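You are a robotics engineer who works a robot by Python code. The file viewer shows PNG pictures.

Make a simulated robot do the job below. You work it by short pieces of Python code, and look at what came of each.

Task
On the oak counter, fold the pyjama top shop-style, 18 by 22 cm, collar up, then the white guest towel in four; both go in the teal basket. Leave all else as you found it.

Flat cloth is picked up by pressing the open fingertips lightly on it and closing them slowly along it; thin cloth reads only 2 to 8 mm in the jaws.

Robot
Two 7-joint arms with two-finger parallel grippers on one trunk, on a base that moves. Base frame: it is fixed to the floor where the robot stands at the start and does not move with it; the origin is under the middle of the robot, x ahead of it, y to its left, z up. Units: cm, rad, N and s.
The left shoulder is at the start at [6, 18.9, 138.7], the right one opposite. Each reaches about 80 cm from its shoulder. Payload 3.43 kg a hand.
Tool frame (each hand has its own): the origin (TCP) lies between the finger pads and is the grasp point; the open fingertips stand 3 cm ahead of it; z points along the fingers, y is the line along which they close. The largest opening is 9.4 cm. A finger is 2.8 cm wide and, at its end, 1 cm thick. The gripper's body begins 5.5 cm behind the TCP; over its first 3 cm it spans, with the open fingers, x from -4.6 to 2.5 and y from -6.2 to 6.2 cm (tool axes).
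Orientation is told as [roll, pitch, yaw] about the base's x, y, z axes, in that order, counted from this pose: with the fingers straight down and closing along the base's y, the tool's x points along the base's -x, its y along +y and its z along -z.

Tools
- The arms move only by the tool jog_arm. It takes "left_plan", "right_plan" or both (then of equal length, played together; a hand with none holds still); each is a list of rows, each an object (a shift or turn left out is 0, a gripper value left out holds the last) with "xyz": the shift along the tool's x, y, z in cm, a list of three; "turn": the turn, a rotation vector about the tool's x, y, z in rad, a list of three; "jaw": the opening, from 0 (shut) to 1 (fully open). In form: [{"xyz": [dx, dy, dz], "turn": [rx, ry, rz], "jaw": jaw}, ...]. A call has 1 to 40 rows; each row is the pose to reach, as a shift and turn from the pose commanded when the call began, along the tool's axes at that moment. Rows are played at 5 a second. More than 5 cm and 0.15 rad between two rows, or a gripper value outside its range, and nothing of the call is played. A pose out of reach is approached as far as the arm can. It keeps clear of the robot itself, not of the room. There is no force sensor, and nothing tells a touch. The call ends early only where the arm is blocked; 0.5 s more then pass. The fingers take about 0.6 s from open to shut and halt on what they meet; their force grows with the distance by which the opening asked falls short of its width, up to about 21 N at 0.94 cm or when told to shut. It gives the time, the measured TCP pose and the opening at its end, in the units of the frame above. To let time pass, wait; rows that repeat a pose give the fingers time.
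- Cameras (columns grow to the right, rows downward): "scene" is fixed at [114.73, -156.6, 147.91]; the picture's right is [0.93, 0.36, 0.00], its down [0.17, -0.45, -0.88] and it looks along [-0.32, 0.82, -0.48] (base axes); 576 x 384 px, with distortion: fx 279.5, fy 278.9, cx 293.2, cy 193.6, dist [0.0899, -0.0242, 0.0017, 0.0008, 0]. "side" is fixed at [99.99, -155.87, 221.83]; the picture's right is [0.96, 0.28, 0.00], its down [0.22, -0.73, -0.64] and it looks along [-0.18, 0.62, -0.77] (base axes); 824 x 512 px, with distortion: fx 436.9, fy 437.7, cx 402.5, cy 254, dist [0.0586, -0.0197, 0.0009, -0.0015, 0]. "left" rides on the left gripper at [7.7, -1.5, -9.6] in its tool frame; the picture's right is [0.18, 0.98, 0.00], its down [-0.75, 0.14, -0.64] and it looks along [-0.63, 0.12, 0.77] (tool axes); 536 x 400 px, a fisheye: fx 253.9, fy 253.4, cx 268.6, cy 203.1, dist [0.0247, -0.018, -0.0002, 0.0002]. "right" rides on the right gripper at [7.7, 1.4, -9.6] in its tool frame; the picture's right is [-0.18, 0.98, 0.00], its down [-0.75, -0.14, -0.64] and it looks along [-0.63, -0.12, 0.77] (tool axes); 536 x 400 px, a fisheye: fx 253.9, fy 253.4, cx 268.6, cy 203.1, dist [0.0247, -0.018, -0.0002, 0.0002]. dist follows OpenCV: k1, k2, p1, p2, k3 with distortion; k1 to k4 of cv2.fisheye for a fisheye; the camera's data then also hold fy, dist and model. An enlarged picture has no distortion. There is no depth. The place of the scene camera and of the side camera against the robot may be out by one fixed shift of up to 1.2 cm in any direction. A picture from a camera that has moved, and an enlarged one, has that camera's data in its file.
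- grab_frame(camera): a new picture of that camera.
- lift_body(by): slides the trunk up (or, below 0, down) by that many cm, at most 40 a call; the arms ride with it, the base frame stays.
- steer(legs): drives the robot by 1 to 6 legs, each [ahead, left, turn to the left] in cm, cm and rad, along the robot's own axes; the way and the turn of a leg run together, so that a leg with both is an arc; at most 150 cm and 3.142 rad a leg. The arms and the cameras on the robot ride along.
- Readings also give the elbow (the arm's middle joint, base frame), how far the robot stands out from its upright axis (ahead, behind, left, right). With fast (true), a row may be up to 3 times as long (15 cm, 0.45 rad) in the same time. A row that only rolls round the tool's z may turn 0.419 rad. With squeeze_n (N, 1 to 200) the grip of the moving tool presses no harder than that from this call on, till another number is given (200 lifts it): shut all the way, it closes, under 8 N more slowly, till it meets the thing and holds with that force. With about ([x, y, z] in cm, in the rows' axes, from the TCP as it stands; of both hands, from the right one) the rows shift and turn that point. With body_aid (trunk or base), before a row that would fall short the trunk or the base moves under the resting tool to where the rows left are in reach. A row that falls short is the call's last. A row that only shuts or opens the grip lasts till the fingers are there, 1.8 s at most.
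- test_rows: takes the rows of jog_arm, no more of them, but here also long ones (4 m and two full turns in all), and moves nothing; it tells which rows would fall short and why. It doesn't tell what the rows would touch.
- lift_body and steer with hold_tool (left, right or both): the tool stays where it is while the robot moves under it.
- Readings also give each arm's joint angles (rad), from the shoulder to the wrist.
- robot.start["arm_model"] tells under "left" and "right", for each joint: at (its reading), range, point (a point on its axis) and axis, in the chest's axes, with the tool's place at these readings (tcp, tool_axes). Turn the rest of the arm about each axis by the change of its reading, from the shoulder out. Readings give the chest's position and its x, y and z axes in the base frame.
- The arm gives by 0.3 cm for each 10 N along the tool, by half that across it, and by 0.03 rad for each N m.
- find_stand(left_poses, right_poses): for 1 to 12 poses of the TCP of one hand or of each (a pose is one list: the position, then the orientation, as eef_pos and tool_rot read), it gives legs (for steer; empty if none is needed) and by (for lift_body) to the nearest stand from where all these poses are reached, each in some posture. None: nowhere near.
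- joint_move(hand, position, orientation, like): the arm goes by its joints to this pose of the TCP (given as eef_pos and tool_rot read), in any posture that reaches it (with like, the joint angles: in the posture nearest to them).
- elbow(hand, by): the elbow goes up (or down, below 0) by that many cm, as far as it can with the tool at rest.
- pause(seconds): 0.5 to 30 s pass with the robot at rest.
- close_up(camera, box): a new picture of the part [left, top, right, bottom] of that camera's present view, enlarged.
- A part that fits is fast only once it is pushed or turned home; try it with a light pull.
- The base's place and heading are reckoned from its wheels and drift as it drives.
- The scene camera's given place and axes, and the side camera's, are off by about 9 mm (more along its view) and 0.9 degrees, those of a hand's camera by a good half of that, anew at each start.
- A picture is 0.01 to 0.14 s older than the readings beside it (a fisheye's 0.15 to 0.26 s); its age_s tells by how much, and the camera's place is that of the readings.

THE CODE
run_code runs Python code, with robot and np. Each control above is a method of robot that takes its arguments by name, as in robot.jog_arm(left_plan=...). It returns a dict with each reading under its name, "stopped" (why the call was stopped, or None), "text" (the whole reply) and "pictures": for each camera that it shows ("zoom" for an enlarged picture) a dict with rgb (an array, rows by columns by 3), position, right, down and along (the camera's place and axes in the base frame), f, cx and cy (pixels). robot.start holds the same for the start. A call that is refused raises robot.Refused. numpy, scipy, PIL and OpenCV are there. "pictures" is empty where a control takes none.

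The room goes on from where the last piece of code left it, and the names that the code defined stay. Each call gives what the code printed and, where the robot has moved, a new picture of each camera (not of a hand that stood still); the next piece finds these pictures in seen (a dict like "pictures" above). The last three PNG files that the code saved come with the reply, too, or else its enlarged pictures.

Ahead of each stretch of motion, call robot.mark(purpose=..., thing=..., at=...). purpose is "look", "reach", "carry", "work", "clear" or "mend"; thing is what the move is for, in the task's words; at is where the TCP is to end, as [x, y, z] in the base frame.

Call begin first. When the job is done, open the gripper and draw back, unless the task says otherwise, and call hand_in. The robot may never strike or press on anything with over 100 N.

Request:
begin()

```text
The code runs in /workdir/runs/start0.
clock: 0.0
left_eef_pos: [35.08, 0.67, 131.26]
left_tool_rot: [0.01, 0.0, -0.002]
left_grip_width: 9.41
left_joint angles: [-0.565, 0.278, 0.021, 2.037, -0.012, 0.81, 0.572]
left_elbow: [16.39, 12.32, 168.1]
right_eef_pos: [29.84, -28.46, 136.34]
right_tool_rot: [0.007, -0.005, -0.005]
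right_grip_width: 9.41
right_joint angles: [0.386, -0.07, 0.038, 2.25, 0.01, 0.92, -0.387]
right_elbow: [7.71, -19.61, 170.51]
trunk travel left (down, up): [-95.9, 3.1]
robot x, y, heading: [-0.04, -0.01, -0.002]
stands out: [40.0, 26.0, 28.0, 35.0]
chest position: [0.1, -0.09, 138.61]
chest axes: [[1.0, 0.0, -0.0007], [0.0, 1.0, 0.0007], [0.0007, -0.0007, 1.0]]
at 0 s; pictures: scene, right, left, side
```

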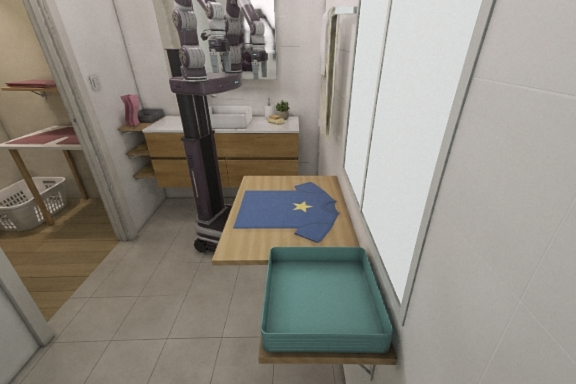

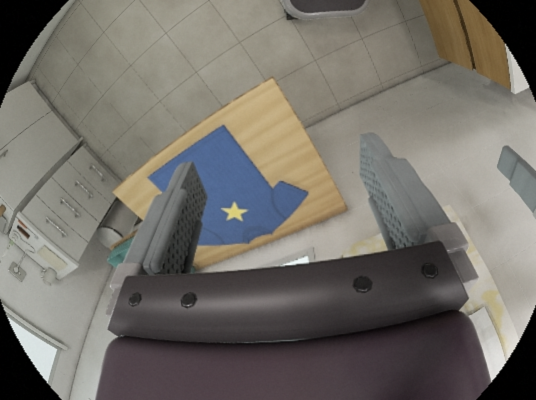

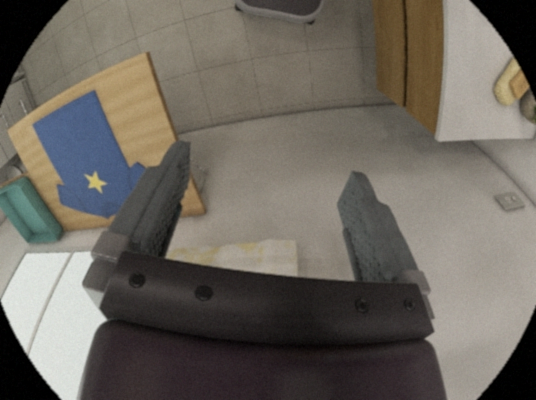

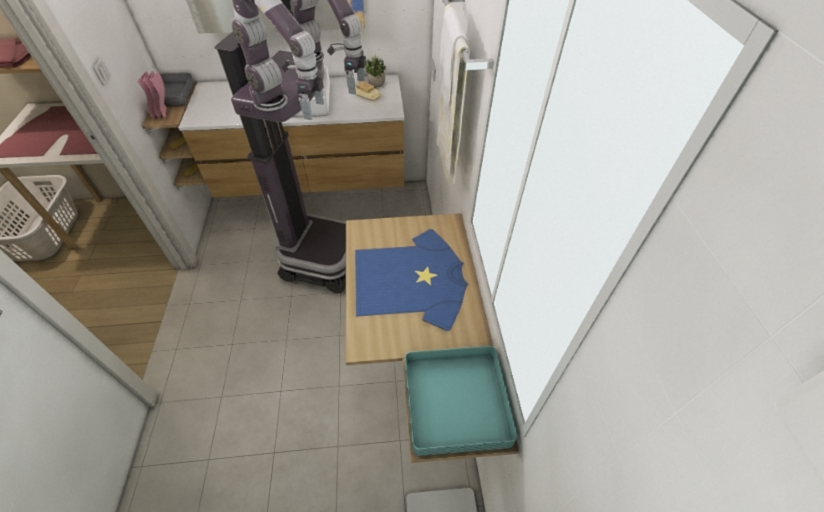

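```python
import numpy as np, cv2
from PIL import Image
print(robot.start.keys())
for k,v in robot.start['pictures'].items():
    print(k,{a:(b if a!='rgb' else b.shape) for a,b in v.items()})
print(robot.start['arm_model'])
z1=robot.close_up(camera='side',box=[400,0,560,200])
z2=robot.close_up(camera='scene',box=[270,0,400,150])
z3=robot.close_up(camera='side',box=[330,190,530,380])
print({a:(b if a!='rgb' else b.shape) for a,b in z1['pictures']['zoom'].items()})
```

```text
dict_keys(['stopped', 'text', 'clock', 'left_eef_pos', 'left_tool_rot', 'left_grip_width', 'left_joint angles', 'left_elbow', 'right_eef_pos', 'right_tool_rot', 'right_grip_width', 'right_joint angles', 'right_elbow', 'trunk travel left (down, up)', 'robot x, y, heading', 'stands out', 'chest position', 'chest axes', 'pictures', 'arm_model'])
scene {'position': array([ 114.73, -156.6 ,  147.91]), 'right': array([0.9324, 0.3615, 0.    ]), 'down': array([ 0.173 , -0.4463, -0.878 ]), 'along': array([-0.3174,  0.8186, -0.4786]), 'f': 279.5, 'cx': 293.2, 'cy': 193.6, 'fy': 278.9, 'dist': array([ 0.0899, -0.0242,  0.0017,  0.0008,  0.    ]), 'model': 'radial', 'age_s': 0.031, 'rgb': (384, 576, 3)}
right {'position': array([ 22.16, -27.08, 145.98]), 'right': array([0.1895, 0.9818, 0.0079]), 'down': array([ 0.7501, -0.15  ,  0.6441]), 'along': array([ 0.6336, -0.1161, -0.7649]), 'f': 253.9, 'cx': 268.6, 'cy': 203.1, 'fy': 253.4, 'dist': array([ 0.0247, -0.018 , -0.0002,  0.0002]), 'model': 'fisheye', 'age_s': 0.224, 'rgb': (400, 536, 3)}
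left {'position': array([ 27.45,  -0.91, 140.89]), 'right': array([-0.1818,  0.9833,  0.01  ]), 'down': array([0.7539, 0.1328, 0.6435]), 'along': array([ 0.6314,  0.1244, -0.7654]), 'f': 253.9, 'cx': 268.6, 'cy': 203.1, 'fy': 253.4, 'dist': array([ 0.0247, -0.018 , -0.0002,  0.0002]), 'model': 'fisheye', 'age_s': 0.182, 'rgb': (400, 536, 3)}
side {'position': array([  99.99, -155.87,  221.83]), 'right': array([0.9594, 0.2821, 0.    ]), 'down': array([ 0.216 , -0.7345, -0.6433]), 'along': array([-0.1815,  0.6171, -0.7656]), 'f': 436.9, 'cx': 402.5, 'cy': 254.0, 'fy': 437.7, 'dist': array([ 0.0586, -0.0197,  0.0009, -0.0015,  0.    ]), 'model': 'radial', 'age_s': 0.042, 'rgb': (512, 824, 3)}
{'left': {'at': [-0.56479, 0.27838, 0.02025, 2.03715, -0.01257, 0.80983, 0.57194], 'range': [[-2.25147, 2.25147], [-0.31416, 2.70526], [-0.45379, 1.65806], [0.03491, 2.56563], [-2.86234, 2.86234], [-2.00713, 0.95993], [-3.00197, 3.00197]], 'point': [[5.9, 18.97, -9.97], [5.9, 18.98, 0.03], [9.57, 16.65, 15.3], [16.3, 12.39, 29.46], [23.61, 7.76, 25.98], [34.83, 0.65, 13.26], [34.85, 0.71, 6.26]], 'axis': [[-0.0007, 0.0007, 1.0], [0.5352, 0.8447, -0.0002], [0.5352, 0.8447, -0.0002], [0.5352, 0.8447, -0.0002], [-0.61, 0.3866, 0.6917], [0.5425, 0.84, 0.0089], [-0.0023, -0.0091, 1.0]], 'slides': [False, False, False, False, False, False, False], 'tcp': [34.88, 0.84, -7.24], 'tool_axes': [[-1.0, 0.0014, -0.0023], [0.0014, 1.0, 0.0091], [0.0023, 0.0091, -1.0]]}, 'right': {'at': [0.38589, -0.07034, 0.0391, 2.25025, 0.01082, 0.91996, -0.38781], 'range': [[-2.25147, 2.25147], [-0.31416, 2.70526], [-0.45379, 1.65806], [0.03491, 2.56563], [-2.86234, 2.86234], [-2.00713, 0.95993], [-3.00197, 3.00197]], 'point': [[5.9, -18.79, -9.94], [5.9, -18.79, 0.06], [4.85, -18.36, 15.89], [7.59, -19.46, 31.87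], [15.92, -22.85, 29.42], [29.52, -28.38, 18.33], [29.56, -28.34, 11.33]], 'axis': [[0.0007, -0.0007, -1.0], [0.3765, 0.9264, -0.0004], [0.3765, 0.9264, -0.0004], [0.3765, 0.9264, -0.0004], [0.739, -0.3005, -0.603], [0.3825, 0.9239, 0.0082], [0.0064, 0.0063, -1.0]], 'slides': [False, False, False, False, False, False, False], 'tcp': [29.65, -28.25, -2.17], 'tool_axes': [[-1.0, 0.0046, -0.0064], [0.0046, 1.0, 0.0063], [0.0064, 0.0063, -1.0]]}}
{'position': array([  99.99, -155.87,  221.83]), 'right': array([0.9594, 0.2821, 0.    ]), 'down': array([ 0.216 , -0.7345, -0.6433]), 'along': array([-0.1815,  0.6171, -0.7656]), 'f': 1138.6, 'cx': 211.2, 'cy': 650.6, 'age_s': 0.042, 'rgb': (511, 824, 3)}
at 0 s; pictures: 002_zoom.png, 003_zoom.png, 004_zoom.png
```

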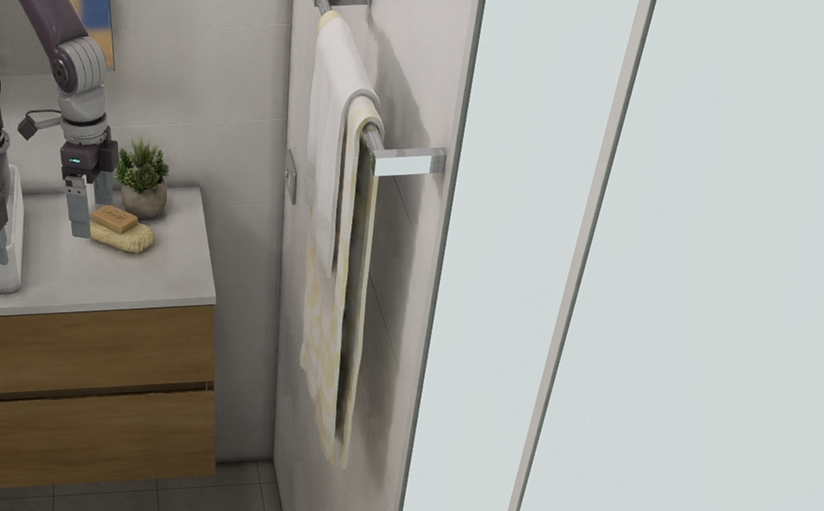

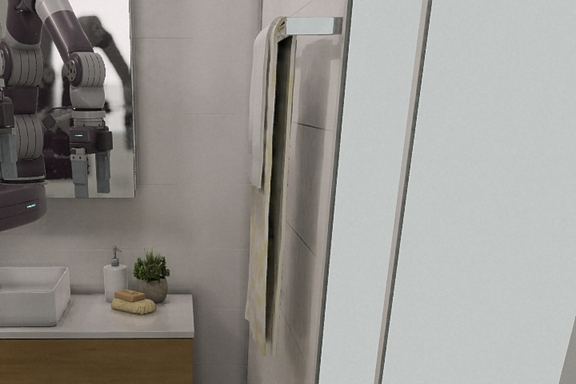

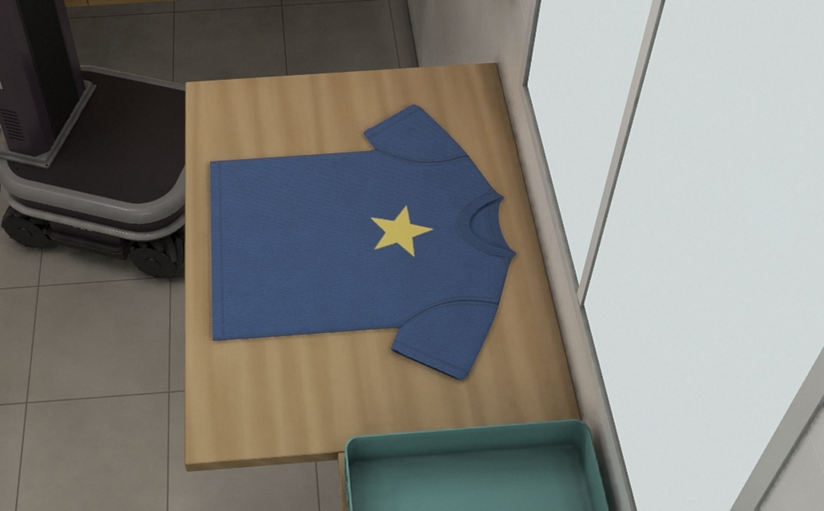

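```python
import numpy as np, cv2, pickle
from PIL import Image, ImageDraw
from scipy.spatial.transform import Rotation as Rot
S0=robot.start['pictures']
def ray(cam,u,v):
    fy=cam.get('fy',cam['f'])
    K=np.array([[cam['f'],0,cam['cx']],[0,fy,cam['cy']],[0,0,1.]])
    m=cam.get('model')
    p=np.array([[[u,v]]],float)
    if m=='fisheye':
        q=cv2.fisheye.undistortPoints(p,K,np.array(cam['dist'],float))[0,0]
    elif m=='radial':
        q=cv2.undistortPoints(p,K,np.array(cam['dist'],float))[0,0]
    else:
        q=np.array([(u-cam['cx'])/cam['f'],(v-cam['cy'])/fy])
    d=q[0]*np.array(cam['right'])+q[1]*np.array(cam['down'])+np.array(cam['along'])
    return np.array(cam['position'],float),d/np.linalg.norm(d)
def proj(cam,P):
    P=np.atleast_2d(np.array(P,float))-cam['position']
    c=np.stack([P@cam['right'],P@cam['down'],P@cam['along']],1)
    fy=cam.get('fy',cam['f']); m=cam.get('model')
    if m=='fisheye':
        r=np.hypot(c[:,0],c[:,1])+1e-9; th=np.arctan2(r,c[:,2]); k=cam['dist']
        td=th*(1+k[0]*th**2+k[1]*th**4+k[2]*th**6+k[3]*th**8)
        x=c[:,0]/r*td; y=c[:,1]/r*td
    else:
        x=c[:,0]/c[:,2]; y=c[:,1]/c[:,2]
        if m=='radial':
            k1,k2,p1,p2,k3=cam['dist']; r2=x*x+y*y; g=1+k1*r2+k2*r2**2+k3*r2**3
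            x,y=x*g+2*p1*x*y+p2*(r2+2*x*x), y*g+p1*(r2+2*y*y)+2*p2*x*y
    return np.stack([x*cam['f']+cam['cx'],y*fy+cam['cy']],1)
def onz(cam,u,v,z):
    o,d=ray(cam,u,v); return o+d*(z-o[2])/d[2]
def tri(obs):
    A=np.zeros((3,3));b=np.zeros(3);R=[]
    for cam,u,v in obs:
        o,d=ray(cam,u,v);M=np.eye(3)-np.outer(d,d);A+=M;b+=M@o;R.append((o,M))
    P=np.linalg.solve(A,b)
    return P,[round(float(np.linalg.norm(M@(P-o))),2) for o,M in R]
def zoom(camera,box):
    return robot.close_up(camera=camera,box=box)['pictures']['zoom']
np.set_printoptions(precision=2,suppress=True)
Zs=z3['pictures']['zoom']
Zc=zoom('scene',[205,160,375,273])
Zr=zoom('right',[100,70,370,272])
Zl=zoom('left',[0,40,270,242])
```

```text
at 0 s; pictures: 005_zoom.png, 006_zoom.png, 007_zoom.png
```

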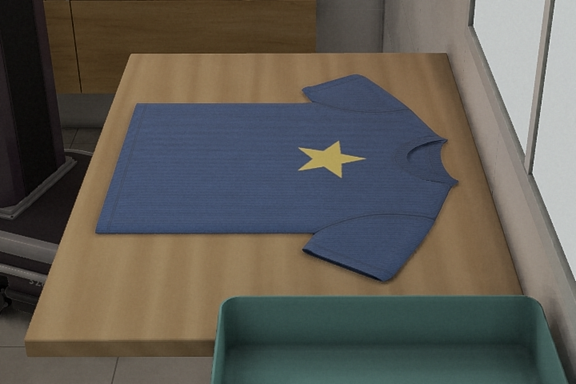

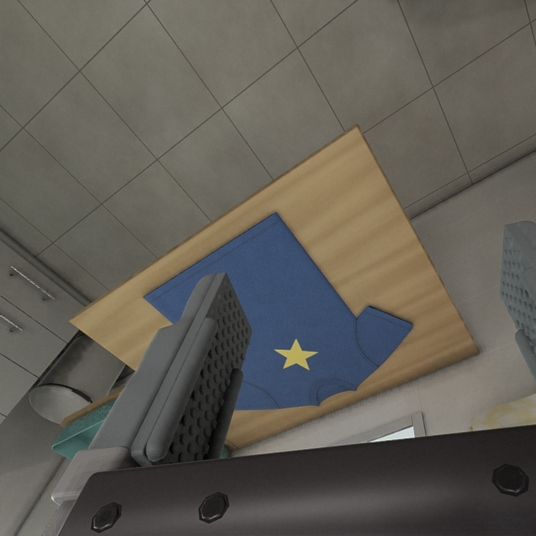

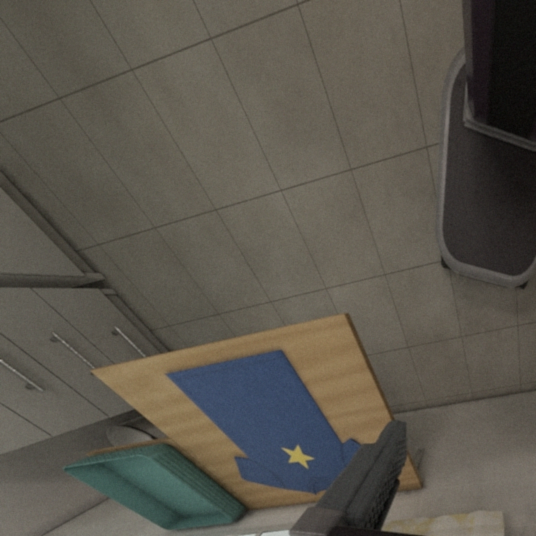

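```python
pts={
'cFL':[(Zs,186,82),(Zc,130,54),(Zr,357,124),(Zl,347,313)],
'cFR':[(Zs,186,464),(Zc,25,341),(Zr,69,321),(Zl,91,371)],
'cBL':[(Zs,497,63),(Zc,447,53),(Zr,479,352),(Zl,421,487)],
'hemL':[(Zs,210,161),(Zc,136,103),(Zr,276,211),(Zl,282,350)],
'hemR':[(Zs,213,340),(Zc,96,234),(Zr,142,297),(Zl,166,374)],
'star':[(Zs,401,231),(Zc,330,159),(Zr,296,355),(Zl,297,456)],
'slLtop':[(Zs,416,104),(Zc,359,74),(Zr,413,324)],
'slLbot':[(Zs,364,133),(Zc,303,89),(Zr,368,306)],
'slRtop':[(Zs,465,380),(Zc,388,281)],
'slRbot':[(Zs,391,349),(Zc,302,250),(Zl,235,458)],
'neckL':[(Zs,503,197),(Zc,447,140),(Zr,356,390)],
'neckR':[(Zs,516,255),(Zc,458,182),(Zr,318,406)],
'pitL':[(Zs,375,151),(Zc,313,103),(Zr,356,317)],
'pitR':[(Zs,399,328),(Zc,316,234)],
}
for k,o in pts.items():
    print(k,*tri(o),' fixed only',*tri(o[:2]))
```

```text
cFL [ 35.68 -28.6   79.02] [0.26, 1.39, 0.6, 0.76]  fixed only [ 35.88 -30.25  80.01] [0.68, 0.68]
cFR [ 60.69 -94.46  78.7 ] [0.59, 1.11, 0.58, 0.1]  fixed only [ 60.6  -94.78  78.99] [0.84, 0.84]
cBL [ 85.29 -10.45  80.03] [0.2, 0.41, 0.77, 0.49]  fixed only [ 85.22 -10.43  79.73] [0.22, 0.22]
hemL [ 45.98 -44.63  79.64] [0.18, 1.33, 0.74, 0.62]  fixed only [ 45.86 -45.63  80.17] [0.71, 0.71]
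hemR [ 57.78 -75.84  79.27] [0.42, 1.01, 0.51, 0.11]  fixed only [ 57.53 -76.    79.27] [0.71, 0.71]
star [ 78.45 -50.16  80.05] [0.34, 0.48, 0.58, 0.54]  fixed only [ 78.32 -49.78  79.54] [0.38, 0.38]
slLtop [ 74.3  -23.67  80.06] [0.28, 0.67, 0.55]  fixed only [ 74.21 -24.15  80.15] [0.42, 0.42]
slLbot [ 67.87 -32.18  80.12] [0.29, 0.66, 0.65]  fixed only [ 67.86 -33.    80.47] [0.36, 0.36]
slRtop [ 93.1  -71.59  78.73] [0.34, 0.34]  fixed only [ 93.1  -71.59  78.73] [0.34, 0.34]
slRbot [ 82.44 -70.74  80.1 ] [0.37, 0.7, 0.38]  fixed only [ 82.02 -69.98  79.09] [0.46, 0.46]
neckL [ 92.11 -38.79  79.68] [0.05, 0.4, 0.41]  fixed only [ 91.95 -38.67  79.37] [0.19, 0.19]
neckR [ 96.08 -49.14  79.65] [0.07, 0.4, 0.35]  fixed only [ 95.95 -49.03  79.36] [0.22, 0.22]
pitL [ 70.53 -35.03  79.59] [0.21, 0.59, 0.59]  fixed only [ 70.45 -35.59  79.77] [0.32, 0.32]
pitR [ 82.28 -66.11  78.87] [0.36, 0.36]  fixed only [ 82.28 -66.11  78.87] [0.36, 0.36]
at 0 s; pictures: none, as the robot has not moved
```

```python
Zs_b=zoom('side',[380,330,560,480])
Zc_b=zoom('scene',[240,235,420,384])
Zc_r=zoom('scene',[140,0,360,270])
```

```text
at 0 s; pictures: 008_zoom.png, 009_zoom.png, 010_zoom.png
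```

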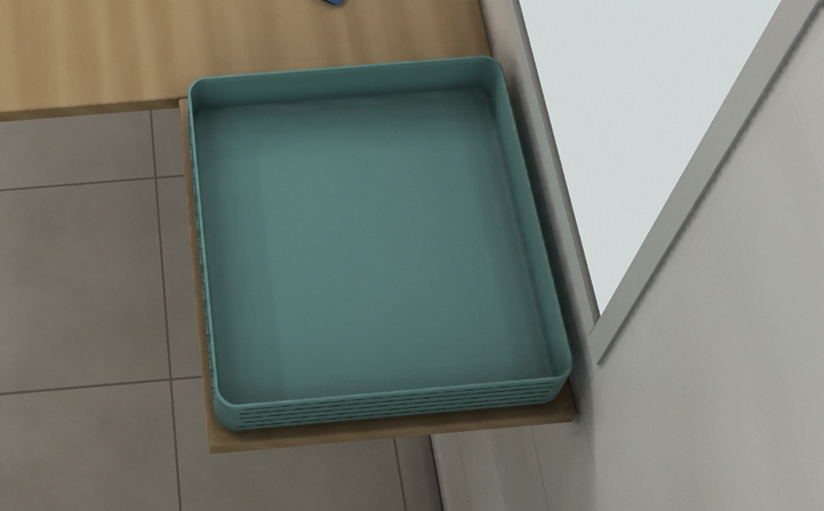

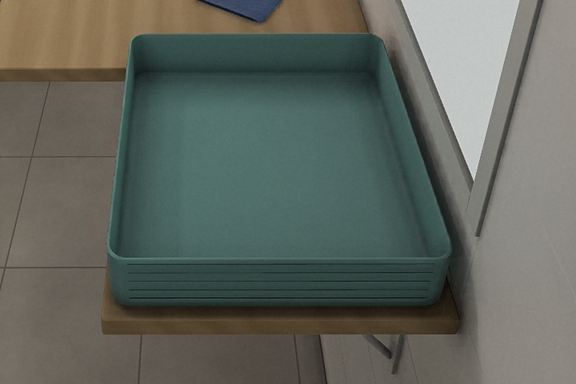

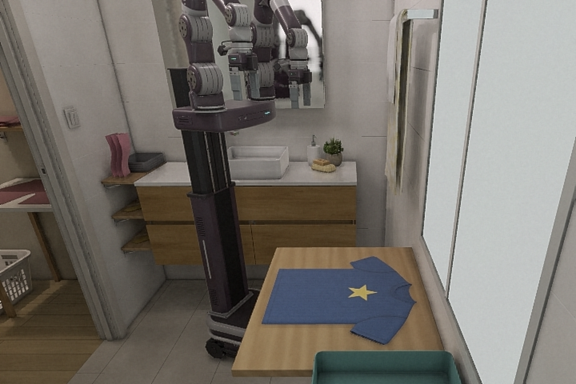

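```python
Zs_t=zoom('side',[410,0,520,125])
Zc_t=zoom('scene',[300,0,370,85])
Zs_r=zoom('side',[200,0,440,310])
```

```text
at 0 s; pictures: 011_zoom.png, 012_zoom.png, 013_zoom.png
```

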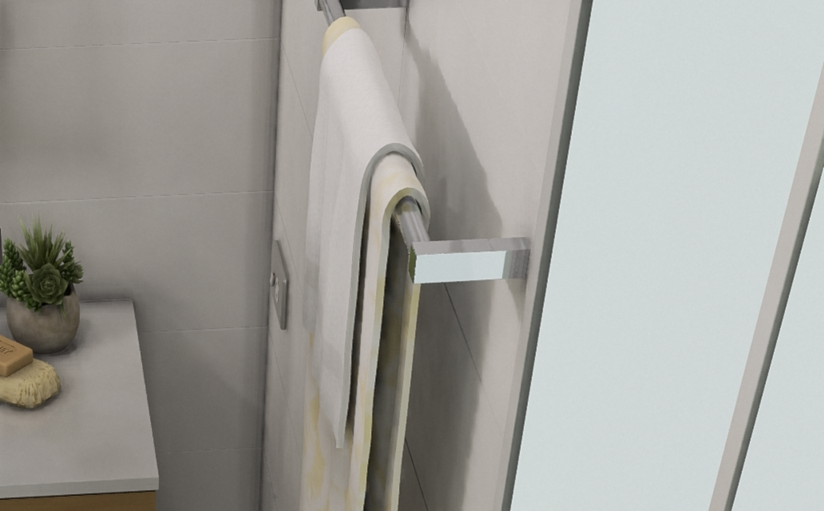

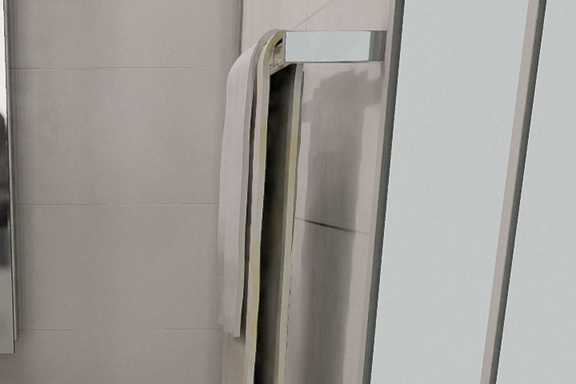

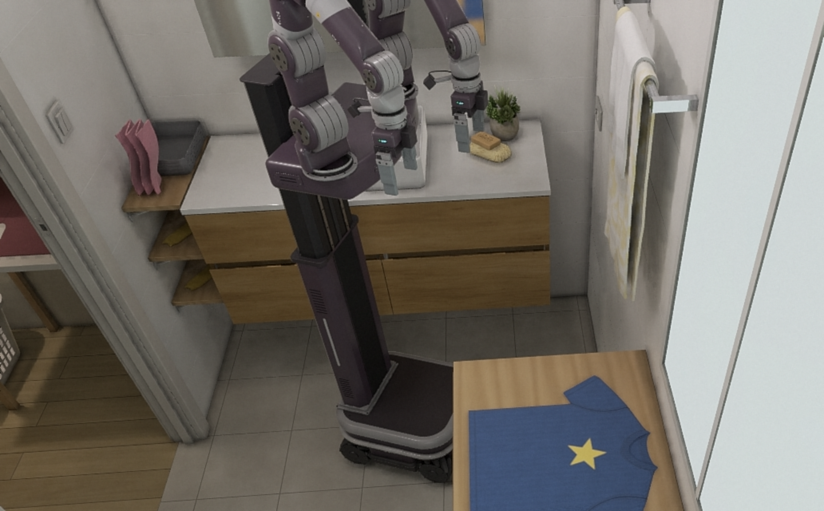

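```python
def toolR(rpy):
    return Rot.from_euler('xyz',rpy).as_matrix()@np.diag([-1.,1,-1])
def tips(rd,h):
    R=toolR(rd[h+'_tool_rot']);p=np.array(rd[h+'_eef_pos']);w=rd[h+'_grip_width']
    return [p+R@np.array([sx*1.0,sy*(w/2+0.5),3]) for sy in(-1,1) for sx in (0,)]
Zs_f=zoom('side',[280,45,390,130])
Zc_f=zoom('scene',[200,20,280,85])
def show(cam,Ps,name,scale=1):
    im=Image.fromarray(cam['rgb']).convert('RGB')
    if scale!=1: im=im.resize((im.width*scale,im.height*scale),Image.LANCZOS)
    d=ImageDraw.Draw(im)
    for (x,y) in proj(cam,Ps):
        x=(x+.5)*scale-.5;y=(y+.5)*scale-.5
        d.ellipse([x-2,y-2,x+2,y+2],outline=(255,0,0))
    im.save(name)
T=tips(robot.start,'left')+tips(robot.start,'right')
print(np.array(T)); print(proj(Zs_f,T),proj(Zc_f,T))
show(Zs_f,T,'a.png');show(Zc_f,T,'b.png')
```

```text
[[ 35.07  -4.5  128.21]
 [ 35.09   5.9  128.31]
 [ 29.83 -33.64 133.3 ]
 [ 29.88 -23.23 133.38]]
[[524.38 280.07]
 [577.73 201.63]
 [257.7  439.46]
 [328.89 345.22]] [[400.5  346.46]
 [449.67 333.05]
 [166.   316.75]
 [237.87 303.21]]
at 0 s; pictures: a.png, b.png
```

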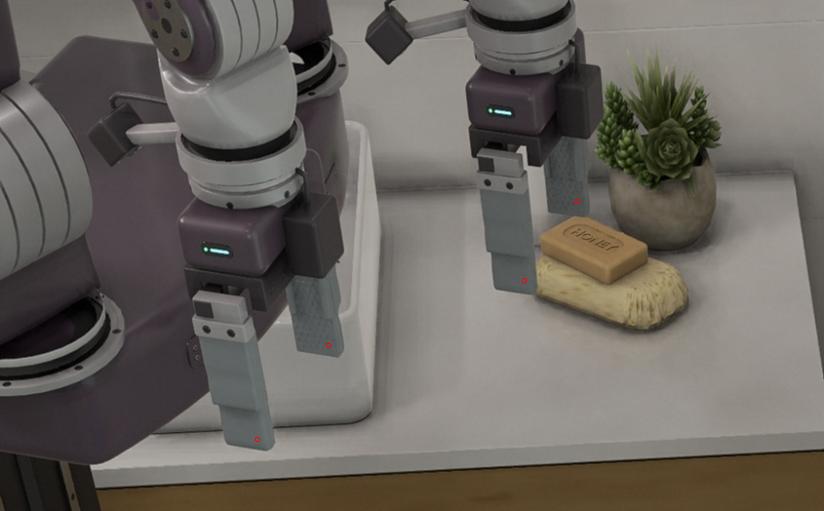

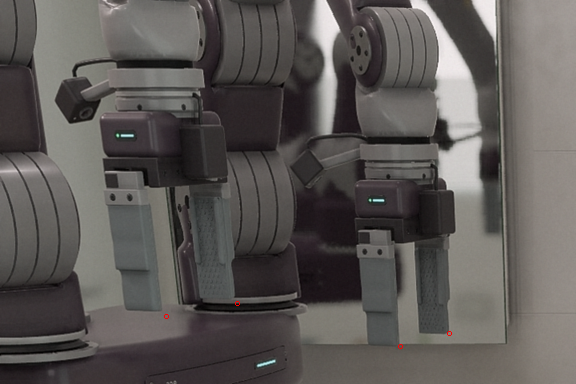

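```python
from scipy.optimize import least_squares
def camname(c):
    p=np.array(c['position'])
    for k,v in S0.items():
        if np.linalg.norm(p-v['position'])<0.3: return k
def corr(c,x):
    R=Rot.from_rotvec(x[3:6]).as_matrix(); d=dict(c)
    d['position']=np.array(c['position'])+x[:3]
    for k in('right','down','along'): d[k]=R@np.array(c[k])
    return d
Z1=z1['pictures']['zoom'];Z2=z2['pictures']['zoom']
pts2=dict(pts)
pts2.update({
'shFR':[(Zs_b,209,447),(Zc_b,101,320)],
'shBR':[(Zs_b,577,415),(Zc_b,460,320)],
'van':[(Z1,216,298),(Z2,194,333)],
'vanB':[(Z1,200,187),(Z2,192,294)],
'br1':[(Zs_t,416,255),(Zc_t,286,32)],
'br2':[(Zs_t,415,283),(Zc_t,286,61)],
'br3':[(Zs_t,529,250),(Zc_t,386,31)],
'f0':[(Zs_f,515,291),(Zc_f,382,345)],
'f1':[(Zs_f,568,211),(Zc_f,433,333)],
'f2':[(Zs_f,248,446),(Zc_f,143,310)],
'f3':[(Zs_f,319,353),(Zc_f,217,298)],
})
for p in [(157,177),(171,379)]:
    P=onz(Zs_b,*p,0);print(P,proj(Zc_b,P),proj(Zc_r,P))
for p in [(38,286),(171,279),(26,402),(169,393)]:
    P=onz(Zs,*p,0);print(P,proj(Zc_b,P),proj(Zr,P),proj(Zl,P))
for k in pts2:
    if k not in pts: print(k,*tri(pts2[k]))
```

```text
[ 68.95 -62.36   0.  ] [[152.28 259.96]] [[326.89 473.76]]
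[ 79.55 -90.41   0.  ] [[143.15 410.49]] [[321.94 555.45]]
[ -8.38 -28.52   0.  ] [[-47.32  70.61]] [[ 313.63 -164.43]] [[418.06 147.17]]
[ 19.85 -18.21   0.  ] [[57.41 72.03]] [[375.9 -15.2]] [[440.52 259.97]]
[  2.16 -56.22   0.  ] [[-81.09 151.82]] [[218.59 -68.45]] [[343.8  170.86]]
[ 30.28 -45.72   0.  ] [[ 38.05 152.98]] [[289.52  54.33]] [[379.6  275.62]]
shFR [  91.07 -118.24   76.61] [0.72, 0.72]
shBR [ 123.21 -105.03   74.88] [0.03, 0.03]
van [41.02 46.86 85.89] [0.39, 0.39]
vanB [24.93 88.63 86.85] [0.4, 0.4]
br1 [ 82.13 -28.04 157.94] [0.0, 0.0]
br2 [ 82.28 -28.04 155.88] [0.01, 0.01]
br3 [ 89.84 -25.09 157.99] [0.07, 0.07]
f0 [ 34.98  -7.06 128.69] [0.42, 0.42]
f1 [ 34.79   3.73 128.61] [0.38, 0.38]
f2 [ 29.88 -35.87 134.09] [0.45, 0.45]
f3 [ 29.9  -25.56 134.06] [0.42, 0.42]
at 0 s; pictures: none, as the robot has not moved
```

```python
pts2['t1']=[(Zs,169,393),(Zc_b,33,157),(Zr,297,48)]
names=['side','scene','left','right']
keys=list(pts2)
P0=np.array([tri(pts2[k])[0] for k in keys])
Tn=dict(zip(['f0','f1','f2','f3'],T))
plane=['cFL','cFR','cBL']; shirtk=['hemL','hemR','star','slLtop','slLbot','slRtop','slRbot','neckL','neckR','pitL','pitR']
def res(x):
    cx={n:x[6*i:6*i+6] for i,n in enumerate(names)}; zt=x[24]; P=x[25:].reshape(-1,3); r=[]
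    for n in names:
        s=(0.8,0.012) if n in('side','scene') else (0.45,0.008)
        r+=list(cx[n][:3]/s[0])+list(cx[n][3:]/s[1])
    for k,p in zip(keys,P):
        for c,u,v in pts2[k]:
            r+=list((proj(corr(c,cx[camname(c)]),p)[0]-[u,v])/1.2)
        if k in Tn: r+=list((p-Tn[k])/0.35)
        if k in plane: r.append((p[2]-zt)/0.05)
        if k in shirtk: r.append((p[2]-zt-0.4)/0.2)
        if k=='t1': r.append(p[2]/0.3)
    return np.array(r)
x0=np.r_[np.zeros(24),79.5,P0.ravel()]
sol=least_squares(res,x0,loss='soft_l1')
CX={n:sol.x[6*i:6*i+6] for i,n in enumerate(names)}
for n in names: print(n,CX[n][:3],np.degrees(CX[n][3:]))
print('zt',sol.x[24],'rms',np.sqrt(np.mean(sol.fun**2)))
PW=dict(zip(keys,sol.x[25:].reshape(-1,3)))
e=PW['cFL']-PW['cFR']; f=PW['cBL']-PW['cFL']
a1=np.arctan2(-e[0],e[1]);a2=np.arctan2(f[1],f[0]);print(np.degrees([a1,a2]),np.linalg.norm(e),np.linalg.norm(f))
TH=(a1+a2)/2; O=(PW['cFL']+PW['cFR'])/2; O[2]=0
RZ=lambda a:Rot.from_euler('z',a).as_matrix()
w2c=lambda p:(np.array(p)-O)@RZ(TH)
c2w=lambda p:np.array(p)@RZ(TH).T+O
for k in keys: print(k,PW[k],w2c(PW[k]))
print('robot',w2c([0,0,0]))
```

```text
side [ 0.37 -0.29  0.14] [-0.04  0.49 -0.44]
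scene [-0.78  1.91 -0.71] [-0.05  0.24 -0.51]
left [-0.21 -0.08  0.4 ] [-0.41  0.31  0.48]
right [ 0.11 -0.1  -0.04] [-0.67 -0.06 -0.08]
zt 79.95011197500187 rms 0.45249321302164536
[20.72 20.22] 70.03906066614792 52.87660211484297
cFL [ 36.07 -28.95  79.94] [-0.15 35.02 79.94]
cFR [ 60.84 -94.46  79.94] [  0.15 -35.02  79.94]
cBL [ 85.68 -10.68  79.95] [52.72 34.79 79.95]
hemL [ 46.25 -44.83  80.36] [ 3.83 16.58 80.36]
hemR [ 57.99 -75.97  80.29] [  3.95 -16.7   80.29]
star [ 78.7  -50.41  80.45] [32.28  0.01 80.45]
slLtop [ 74.68 -24.21  80.44] [37.69 25.96 80.44]
slLbot [ 68.25 -32.64  80.55] [28.71 20.31 80.55]
slRtop [ 93.26 -72.62  80.36] [ 38.15 -25.9   80.36]
slRbot [ 82.37 -70.68  80.45] [ 28.63 -20.27  80.45]
neckL [ 92.28 -39.56  80.31] [48.8   5.43 80.31]
neckR [ 96.14 -49.91  80.36] [48.8  -5.62 80.36]
pitL [ 70.9  -35.62  80.27] [30.14 16.59 80.27]
pitR [ 82.66 -66.93  80.31] [ 30.22 -16.86  80.31]
shFR [  91.18 -118.8    79.81] [ 20.06 -68.43  79.81]
shBR [ 121.92 -107.34   79.89] [ 52.87 -68.45  79.89]
van [41.69 48.67 85.39] [ 32.26 105.77  85.39]
vanB [25.61 91.55 86.1 ] [ 32.19 151.57  86.1 ]
br1 [ 82.68 -26.36 157.2 ] [ 44.42  21.14 157.2 ]
br2 [ 82.83 -26.43 155.14] [ 44.54  21.03 155.14]
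br3 [ 90.47 -23.55 157.22] [ 52.7   21.05 157.22]
f0 [ 35.16  -4.67 128.09] [  7.49  58.09 128.09]
f1 [ 35.12   6.04 128.08] [ 11.2   68.13 128.08]
f2 [ 29.8  -33.63 133.54] [ -7.66  32.83 133.54]
f3 [ 29.88 -23.21 133.5 ] [ -3.94  42.56 133.5 ]
t1 [ 29.46 -45.1   -0.06] [-11.99  22.2   -0.06]
robot [-23.82  74.75   0.  ]
at 0 s; pictures: none, as the robot has not moved
```

```python
def C(c):
    # corrected camera (fixed cameras), expressed in COUNTER frame
    d=corr(c,CX[camname(c)])
    d['position']=w2c(d['position'])
    for k in('right','down','along'): d[k]=d[k]@RZ(TH)
    return d
def t2(*o): return tri([(C(c),u,v) for c,u,v in o])
print('basket rim')
for a,b in [((189,80),(130,35)),((499,57),(382,33)),((575,374),(454,258)),((217,405),(106,258))]:
    print(t2((Zs_b,*a),(Zc_b,*b)))
print('white near bottom',t2((Zs_t,340,447),(Zc_t,237,337)))
print('white near top',t2((Zs_t,395,146),(Zc_t,270,33)))
print('yellow near top',t2((Zs_t,408,190),(Zc_t,279,31)))
print('yellow near bottom front',t2((Z1,331,465),(Z2,265,355)))
print('yellow far bottom front',t2((Z1,302,369),(Z2,246,316)))
def onu(cam,u,v,U):
    o,d=ray(cam,u,v); return o+d*(U-o[0])/d[0]
def onv(cam,u,v,V):
    o,d=ray(cam,u,v); return o+d*(V-o[1])/d[1]
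print('white far top',onz(C(Zs_t),347,30,159),'yellow far top',onz(C(Zs_t),345,17,158.3), 'white near top',onz(C(Zs_t),395,146,159))
print('white far bottom',t2((Zs_t,306,335),(Zc_t,219,325)))
# robot body
print('chest led',tri([(corr(Zs_f,CX['side']),197,352),(corr(Zc_f,CX['scene']),266,363)]))
for nm,a,b in [('chest rear right bottom',(276,187),(176,128)),('col top front right',(322,262),(212,196)),('col top rear right',(297,260),(192,195))]:
    print(nm,tri([(corr(Zs_r,CX['side']),*a),(corr(Zc_r,CX['scene']),*b)]))
def topview(cam,z=80.3,u=(-12,58),v=(-72,42),s=8,name=None,grid=True):
    # image: up = +u (to the wall), left = +v
    U=np.arange(u[1],u[0],-1/s);V=np.arange(v[1],v[0],-1/s)
    VV,UU=np.meshgrid(V,U);P=np.stack([UU.ravel(),VV.ravel(),np.full(UU.size,z)],1)
    px=proj(cam,P).reshape(len(U),len(V),2).astype(np.float32)
    im=cv2.remap(np.ascontiguousarray(cam['rgb']),px[...,0],px[...,1],cv2.INTER_CUBIC)
    if grid:
        ov=im.copy()
        for a in range(int(np.ceil(u[0]/5))*5,int(u[1])+1,5):
            y=int(round((u[1]-a)*s));cv2.line(ov,(0,y),(im.shape[1],y),(255,255,255),1)
        for a in range(int(np.ceil(v[0]/5))*5,int(v[1])+1,5):
            x=int(round((v[1]-a)*s));cv2.line(ov,(x,0),(x,im.shape[0]),(255,255,255),1)
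        im=cv2.addWeighted(im,0.78,ov,0.22,0)
        for a in range(int(np.ceil(u[0]/5))*5,int(u[1])+1,5):
            cv2.putText(im,str(a),(2,int(round((u[1]-a)*s))+4),0,0.4,(255,60,60),1)
        for a in range(int(np.ceil(v[0]/5))*5,int(v[1])+1,5):
            cv2.putText(im,str(a),(int(round((v[1]-a)*s))-8,im.shape[0]-4),0,0.4,(255,60,60),1)
    if name: Image.fromarray(im).save(name)
    return im
topview(C(Zs),u=(-4,56),v=(-38,38),s=12,name='a.png');
Zq=zoom('side',[405,225,485,335]);Image.fromarray(Zq['rgb']).save('b.png')
Zq2=zoom('scene',[285,175,350,245]);Image.fromarray(Zq2['rgb']).save('c.png')
```

```text
basket rim
(array([ 20.79, -36.78,  87.06]), [0.18, 0.18])
(array([ 51.63, -36.98,  87.43]), [0.12, 0.12])
(array([ 51.74, -66.92,  86.52]), [0.02, 0.02])
(array([ 20.8 , -67.  ,  86.63]), [0.03, 0.03])
white near bottom (array([ 42.95,  36.8 , 132.08]), [0.01, 0.01])
white near top (array([ 44.99,  36.14, 158.33]), [0.27, 0.27])
yellow near top (array([ 44.99,  29.58, 157.96]), [0.2, 0.2])
yellow near bottom front (array([ 44.76,  30.76, 102.44]), [0.2, 0.2])
yellow far bottom front (array([ 42.91,  54.05, 104.  ]), [0.03, 0.03])
white far top [ 44.53  56.69 159.  ] yellow far top [ 45.09  61.25 158.3 ] white near top [ 44.97  34.71 159.  ]
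white far bottom (array([ 42.79,  57.75, 131.23]), [0.03, 0.03])
chest led (array([ 20.92, -11.89, 126.58]), [5.29, 5.29])
chest rear right bottom (array([ -9.1 , -21.09, 121.15]), [0.16, 0.16])
col top front right (array([-10.02,  -8.31,  89.17]), [1.48, 1.48])
col top rear right (array([-17.66, -10.91,  89.81]), [0.43, 0.43])
at 0 s; pictures: a.png, b.png, c.png
```

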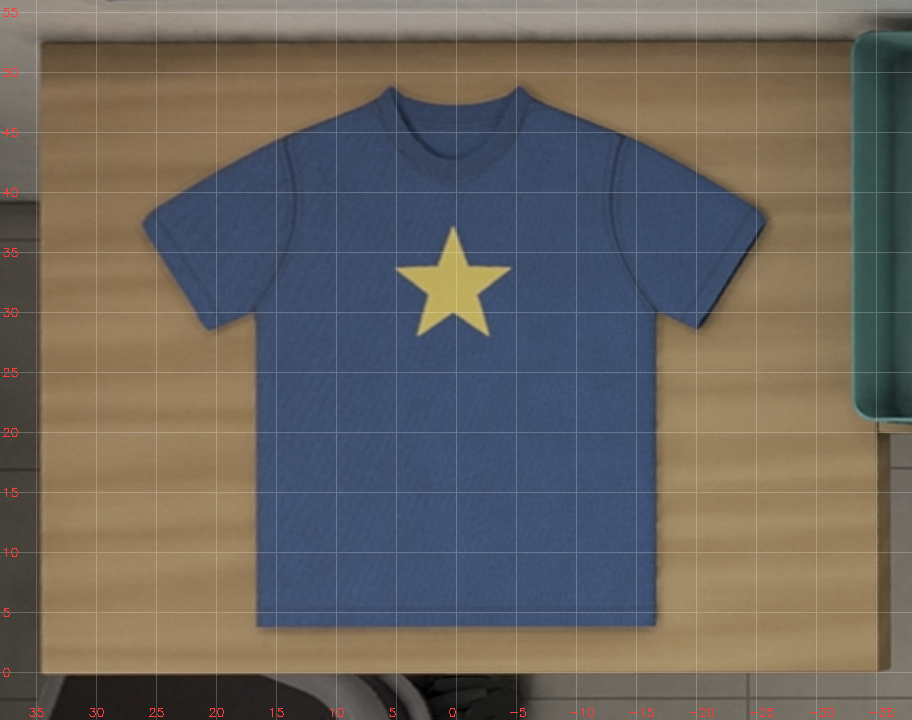

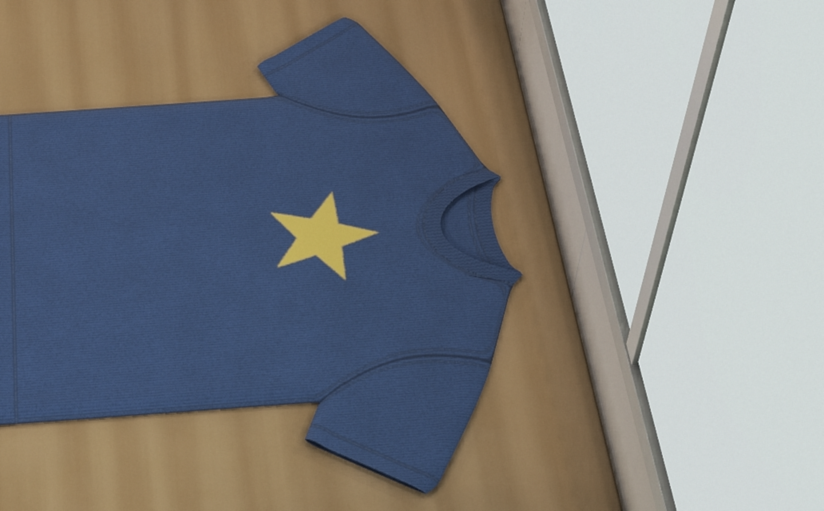

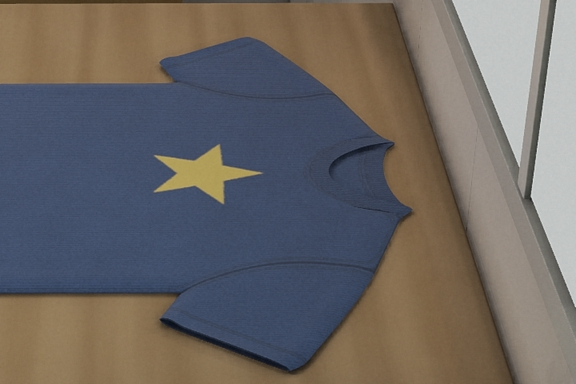

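```python
AM=robot.start['arm_model']
def fk(h,q):
    m=AM[h];R=np.eye(3);t=np.zeros(3);pts=[]
    for i in range(7):
        p=np.array(m['point'][i]);a=np.array(m['axis'][i]);a=a/np.linalg.norm(a)
        pts.append(R@p+t)
        Ri=Rot.from_rotvec(a*(q[i]-m['at'][i])).as_matrix()
        t=t+R@(p-Ri@p);R=R@Ri
    return R@np.array(m['tcp'])+t,R@np.array(m['tool_axes']).T,np.array(pts)
def ik(h,p,R,q0=None):
    m=AM[h];rg=np.array(m['range']);q0=np.array(m['at']) if q0 is None else np.array(q0)
    q0=np.clip(q0,rg[:,0]+.04,rg[:,1]-.04)
    def f(q):
        a,b,_=fk(h,q);return np.r_[a-p,20*Rot.from_matrix(b@R.T).as_rotvec(),0.05*(q-q0)]
    s=least_squares(f,q0,bounds=(rg[:,0]+.03,rg[:,1]-.03),max_nfev=60)
    return s.x,float(np.linalg.norm(s.fun[:6]))
cs=corr(Zc_f,CX['scene'])
o,d=ray(cs,266,363);print('led at y=0',o+d*(0-o[1])/d[1])
cr=corr(Zs_r,CX['side'])
# outline of chest and column at assumed heights
for nm,px,z in [('chest top',(93,463),127.5)]:
    print(nm,onz(corr(Zs_f,CX['side']),*px,z))
topv=topview(corr(Zs_r,CX['side']),z=127.5,u=(-30,40),v=(-40,40),s=8,name='a.png')
topv=topview(corr(Zs_r,CX['side']),z=90,u=(-30,40),v=(-40,40),s=8,name='b.png')
topv=topview(C(S0['side']),z=0,u=(-130,60),v=(-120,130),s=3,name='c.png',grid=False)
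print(robot.find_stand(left_poses=[list(c2w([43,14.5,83]))+[0,0,TH-np.pi/2]],right_poses=[list(c2w([43,-14.5,83]))+[0,0,TH+np.pi/2]]))
```

```text
led at y=0 [ 19.88   0.   125.42]
chest top [ 16.39 -29.55 127.5 ]
{'stopped': None, 'text': 'legs: [[45.0, -45.0, 0.0]]\nby: -20.0', 'legs': [[45.0, -45.0, 0.0]], 'by': -20.0, 'pictures': {}}
at 0 s; pictures: scene, side, a.png, b.png, c.png
```

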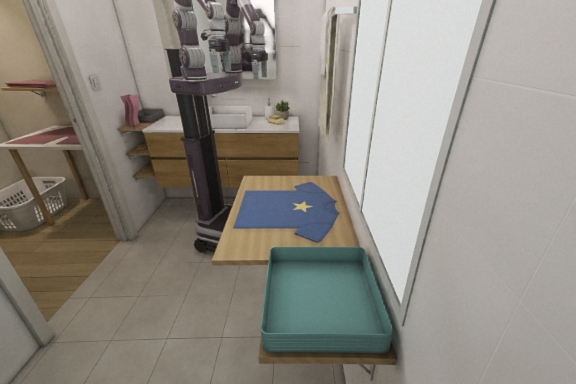

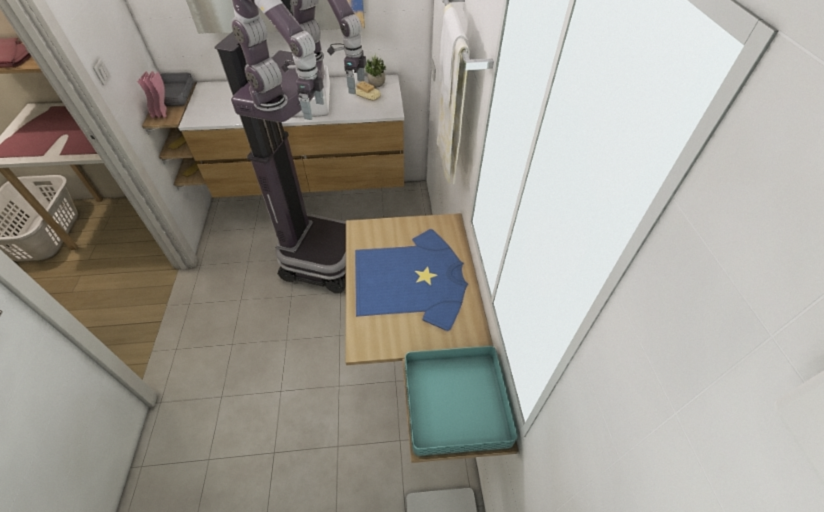

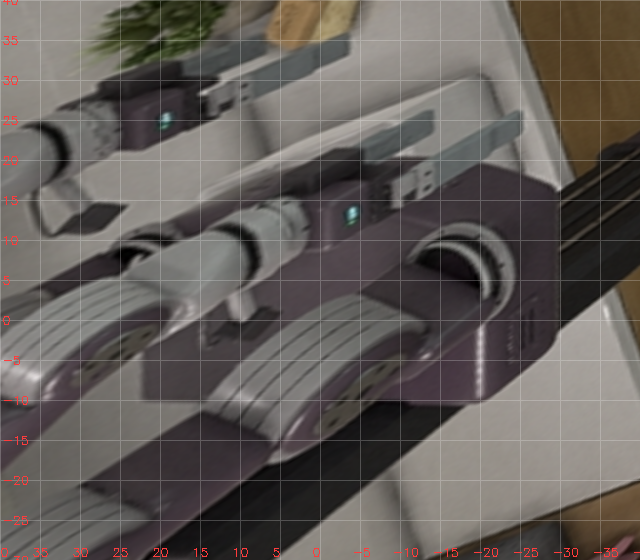

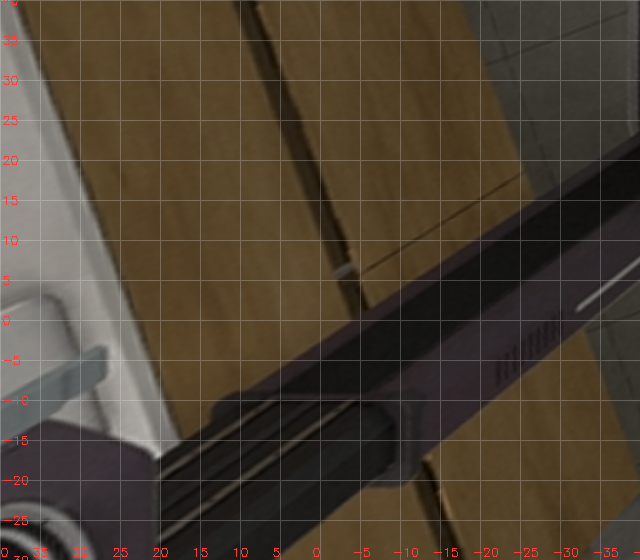

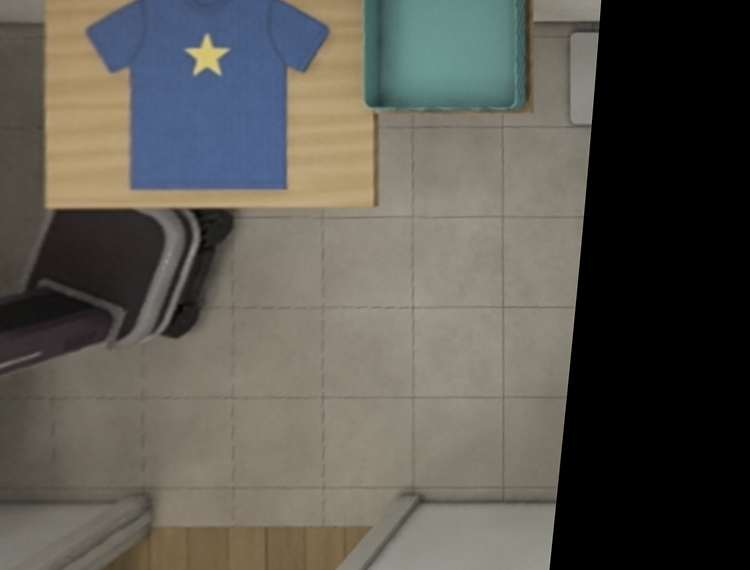

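```python
D=np.diag([-1.,1,-1])
def ori(yaw,lean=0,leandir=180):
    """tool orientation in counter frame: yaw (deg) about vertical, then hand leaned by `lean` deg so that the wrist goes toward azimuth leandir"""
    a=np.radians(leandir); ax=np.array([-np.sin(a),np.cos(a),0])
    return Rot.from_rotvec(ax*np.radians(lean)).as_matrix()@RZ(np.radians(yaw))@D
def rel_rows(p0,R0,poses):
    rows=[]
    for ps in poses:
        p,R=ps[0],ps[1]
        r={'xyz':[float(a) for a in R0.T@(np.array(p)-p0)],'turn':[float(a) for a in Rot.from_matrix(R0.T@R).as_rotvec()]}
        if len(ps)>2 and ps[2] is not None: r['jaw']=float(np.clip(ps[2],0,1))
        rows.append(r)
    return rows
RD=robot.start
def vtest(stand,L=None,Rr=None):
    u,v,psi,zs=stand; Q=RZ(np.radians(psi)); ch=np.array(RD['chest position']);CA=np.array(RD['chest axes']).T
    kw={}
    for h,ps in(('left',L),('right',Rr)):
        if ps is None: continue
        pp=[(CA@(Q.T@(np.array(p[0])-[u,v,zs]))+ch,CA@Q.T@p[1]) for p in ps]
        kw[h+'_plan']=rel_rows(np.array(RD[h+'_eef_pos']),toolR(RD[h+'_tool_rot']),pp)
    return robot.test_rows(**kw)
def ikpath(stand,h,ps,q=None):
    u,v,psi,zs=stand; Q=RZ(np.radians(psi));out=[]
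    for p in ps:
        q,e=ik(h,Q.T@(np.array(p[0])-[u,v,zs]),Q.T@p[1],q)
        out.append((q,e,fk(h,q)[2]@Q.T+[u,v,zs]))
    return out
def flip(s):
    y=-90*s
    return [([30,14.5*s,100],ori(y)),([43,14.5*s,88],ori(y)),([43,14.5*s,83],ori(y)),([43,14.5*s,100],ori(y,15)),([46,14.5*s,125],ori(y,40)),([36,14.5*s,110],ori(y,35)),([26,14.5*s,99],ori(y,30)),([17,14.5*s,90],ori(y,25)),([9,14.5*s,83],ori(y,20))]
for st in [(-17,0,0,112),(-19,0,0,106),(-28,0,0,112)]:
    print(st)
    for q,e,P in ikpath(st,'left',flip(1)): print(q,round(e,2),P[3],P[5])
    print(vtest(st,flip(1),flip(-1))['text'])
```

```text
(-17, 0, 0, 112)
[-0.11  0.55  0.02  1.79 -0.    0.79 -1.46] 0.0 [  8.49  16.85 137.12] [ 29.99  14.5  120.5 ]
[-0.08  1.2  -0.1   1.11 -0.    0.93 -1.49] 0.0 [ 19.31  16.47 121.89] [ 42.99  14.5  108.5 ]
[-0.08  1.3  -0.08  1.05 -0.    0.87 -1.49] 0.0 [ 20.21  16.39 118.37] [ 42.99  14.5  103.5 ]
[-0.09  0.82 -0.09  1.45 -0.04  0.7  -1.45] 0.0 [ 13.58  16.72 132.37] [ 37.68  14.5  119.8 ]
[-0.1   0.58 -0.27  1.33 -0.09  0.8  -1.43] 0.0 [  5.72  17.27 139.33] [ 32.81  14.5  140.7 ]
[-0.13  0.3  -0.01  1.97 -0.27  0.28 -1.21] 0.0 [  1.39  17.41 141.4 ] [ 24.23  14.5  126.79]
[-0.17 -0.28  1.02  1.79 -0.69  0.13 -0.74] 0.0 [ -2.51  17.56 136.78] [ 15.74  14.5  116.75]
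[-0.23 -0.28  1.21  1.98 -2.68  0.21  1.32] 0.0 [ -1.08  16.68 134.08] [  8.34  14.5  108.58]
[-0.34 -0.28  1.51  1.97 -2.83  0.39  1.6 ] 0.07 [ -0.12  15.15 129.44] [  1.99  14.4  102.27]
left hand would fall short: row 9 (row 9: the arm would meet the robot's body; short by 1.2 cm and 0.017 rad; the last pose is in reach with the trunk moved by -5.0 cm; with body_aid the robot looks for a place from which the rows are in reach)
right hand would fall short: row 9 (row 9: the arm would meet the robot's body; short by 0.7 cm and 0.0 rad; the last pose is in reach with the trunk moved by -5.0 cm; with body_aid the robot looks for a place from which the rows are in reach)
(-19, 0, 0, 106)
[-0.1   0.6  -0.21  1.79 -0.    0.93 -1.47] 0.87 [  4.84  17.12 132.61] [ 28.97  14.61 120.16]
[-0.08  1.14 -0.21  1.21 -0.    0.93 -1.49] 1.79 [ 15.95  16.66 119.54] [ 40.63  14.69 108.1 ]
[-0.08  1.27 -0.21  1.12 -0.    0.93 -1.49] 0.98 [ 17.44  16.54 115.69] [ 41.68  14.61 103.35]
[-0.09  0.92 -0.3   1.34 -0.03  0.93 -1.47] 0.0 [ 11.39  16.82 126.66] [ 37.68  14.5  119.8 ]
[-0.1   0.61 -0.21  1.06 -0.08  0.93 -1.46] 1.53 [  5.08  17.23 132.45] [ 31.38  14.7  139.19]
[-0.12  0.26  0.03  1.74 -0.14  0.51 -1.35] 0.0 [ -1.38  17.58 135.64] [ 24.23  14.5  126.79]
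[-0.15  0.    0.38  2.06 -0.42  0.19 -1.03] 0.0 [ -3.99  17.58 135.32] [ 15.74  14.5  116.75]
[-0.21 -0.28  0.93  2.09 -1.71  0.09  0.32] 0.01 [ -5.47  17.39 131.92] [  8.34  14.5  108.58]
[-0.29 -0.28  1.15  2.19 -2.76  0.26  1.47] 0.0 [ -3.63  16.17 128.9 ] [  1.99  14.5  102.26]
left hand would fall short: row 1, 2, 3, 4, 5 (row 1: joint 6 at its end (1 is at the shoulder); short by 2.2 cm and 0.175 rad; another posture of the arm reaches the last pose; with body_aid the robot looks for a place from which the rows are in reach)
right hand would fall short: row 1, 2, 3, 5 (row 1: joint 6 at its end (1 is at the shoulder); short by 2.7 cm and 0.175 rad; another posture of the arm reaches the last pose; with body_aid the robot looks for a place from which the rows are in reach)
(-28, 0, 0, 112)
[-0.09  0.92 -0.21  1.44 -0.    0.93 -1.48] 1.66 [  3.29  16.8  131.58] [ 27.89  14.68 120.  ]
[-0.07  1.46 -0.21  0.75 -0.    0.93 -1.5 ] 5.19 [  9.74  16.79 115.62] [ 35.78  15.   107.7 ]
[-0.07  1.59 -0.21  0.63 -0.    0.93 -1.5 ] 5.06 [  9.94  16.77 111.39] [ 35.87  14.99 103.13]
[-0.07  1.22 -0.21  0.85 -0.02  0.93 -1.49] 2.18 [  7.96  16.74 123.12] [ 34.82  14.73 118.83]
[-0.08  0.95 -0.21  0.67 -0.06  0.93 -1.48] 2.56 [  4.    16.88 130.64] [ 30.06  14.78 138.38]
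[-0.1   0.56  0.09  1.39 -0.12  0.49 -1.39] 0.0 [ -1.33  16.98 135.96] [ 24.23  14.5  126.79]
[-0.12  0.31  0.48  1.68 -0.38  0.16 -1.09] 0.0 [ -3.62  16.8  135.82] [ 15.74  14.5  116.75]
[-0.15 -0.1   1.3   1.43 -0.63  0.1  -0.81] 0.0 [ -7.88  16.9  130.38] [  8.33  14.5  108.58]
[-0.18 -0.23  1.63  1.42 -1.87  0.07  0.47] 0.01 [ -9.7   16.68 126.81] [  1.99  14.5  102.27]
left hand would fall short: row 1, 2, 3, 4, 5, 6 (row 1: joint 6 at its end (1 is at the shoulder); short by 5.7 cm and 0.314 rad; another posture of the arm reaches the last pose; with body_aid the robot looks for a place from which the rows are in reach)
right hand would fall short: row 1, 2, 3, 4, 5, 6 (row 1: joint 6 at its end (1 is at the shoulder); short by 6.0 cm and 0.279 rad; another posture of the arm reaches the last pose; with body_aid the robot looks for a place from which the rows are in reach)
at 0 s; pictures: scene, side
```

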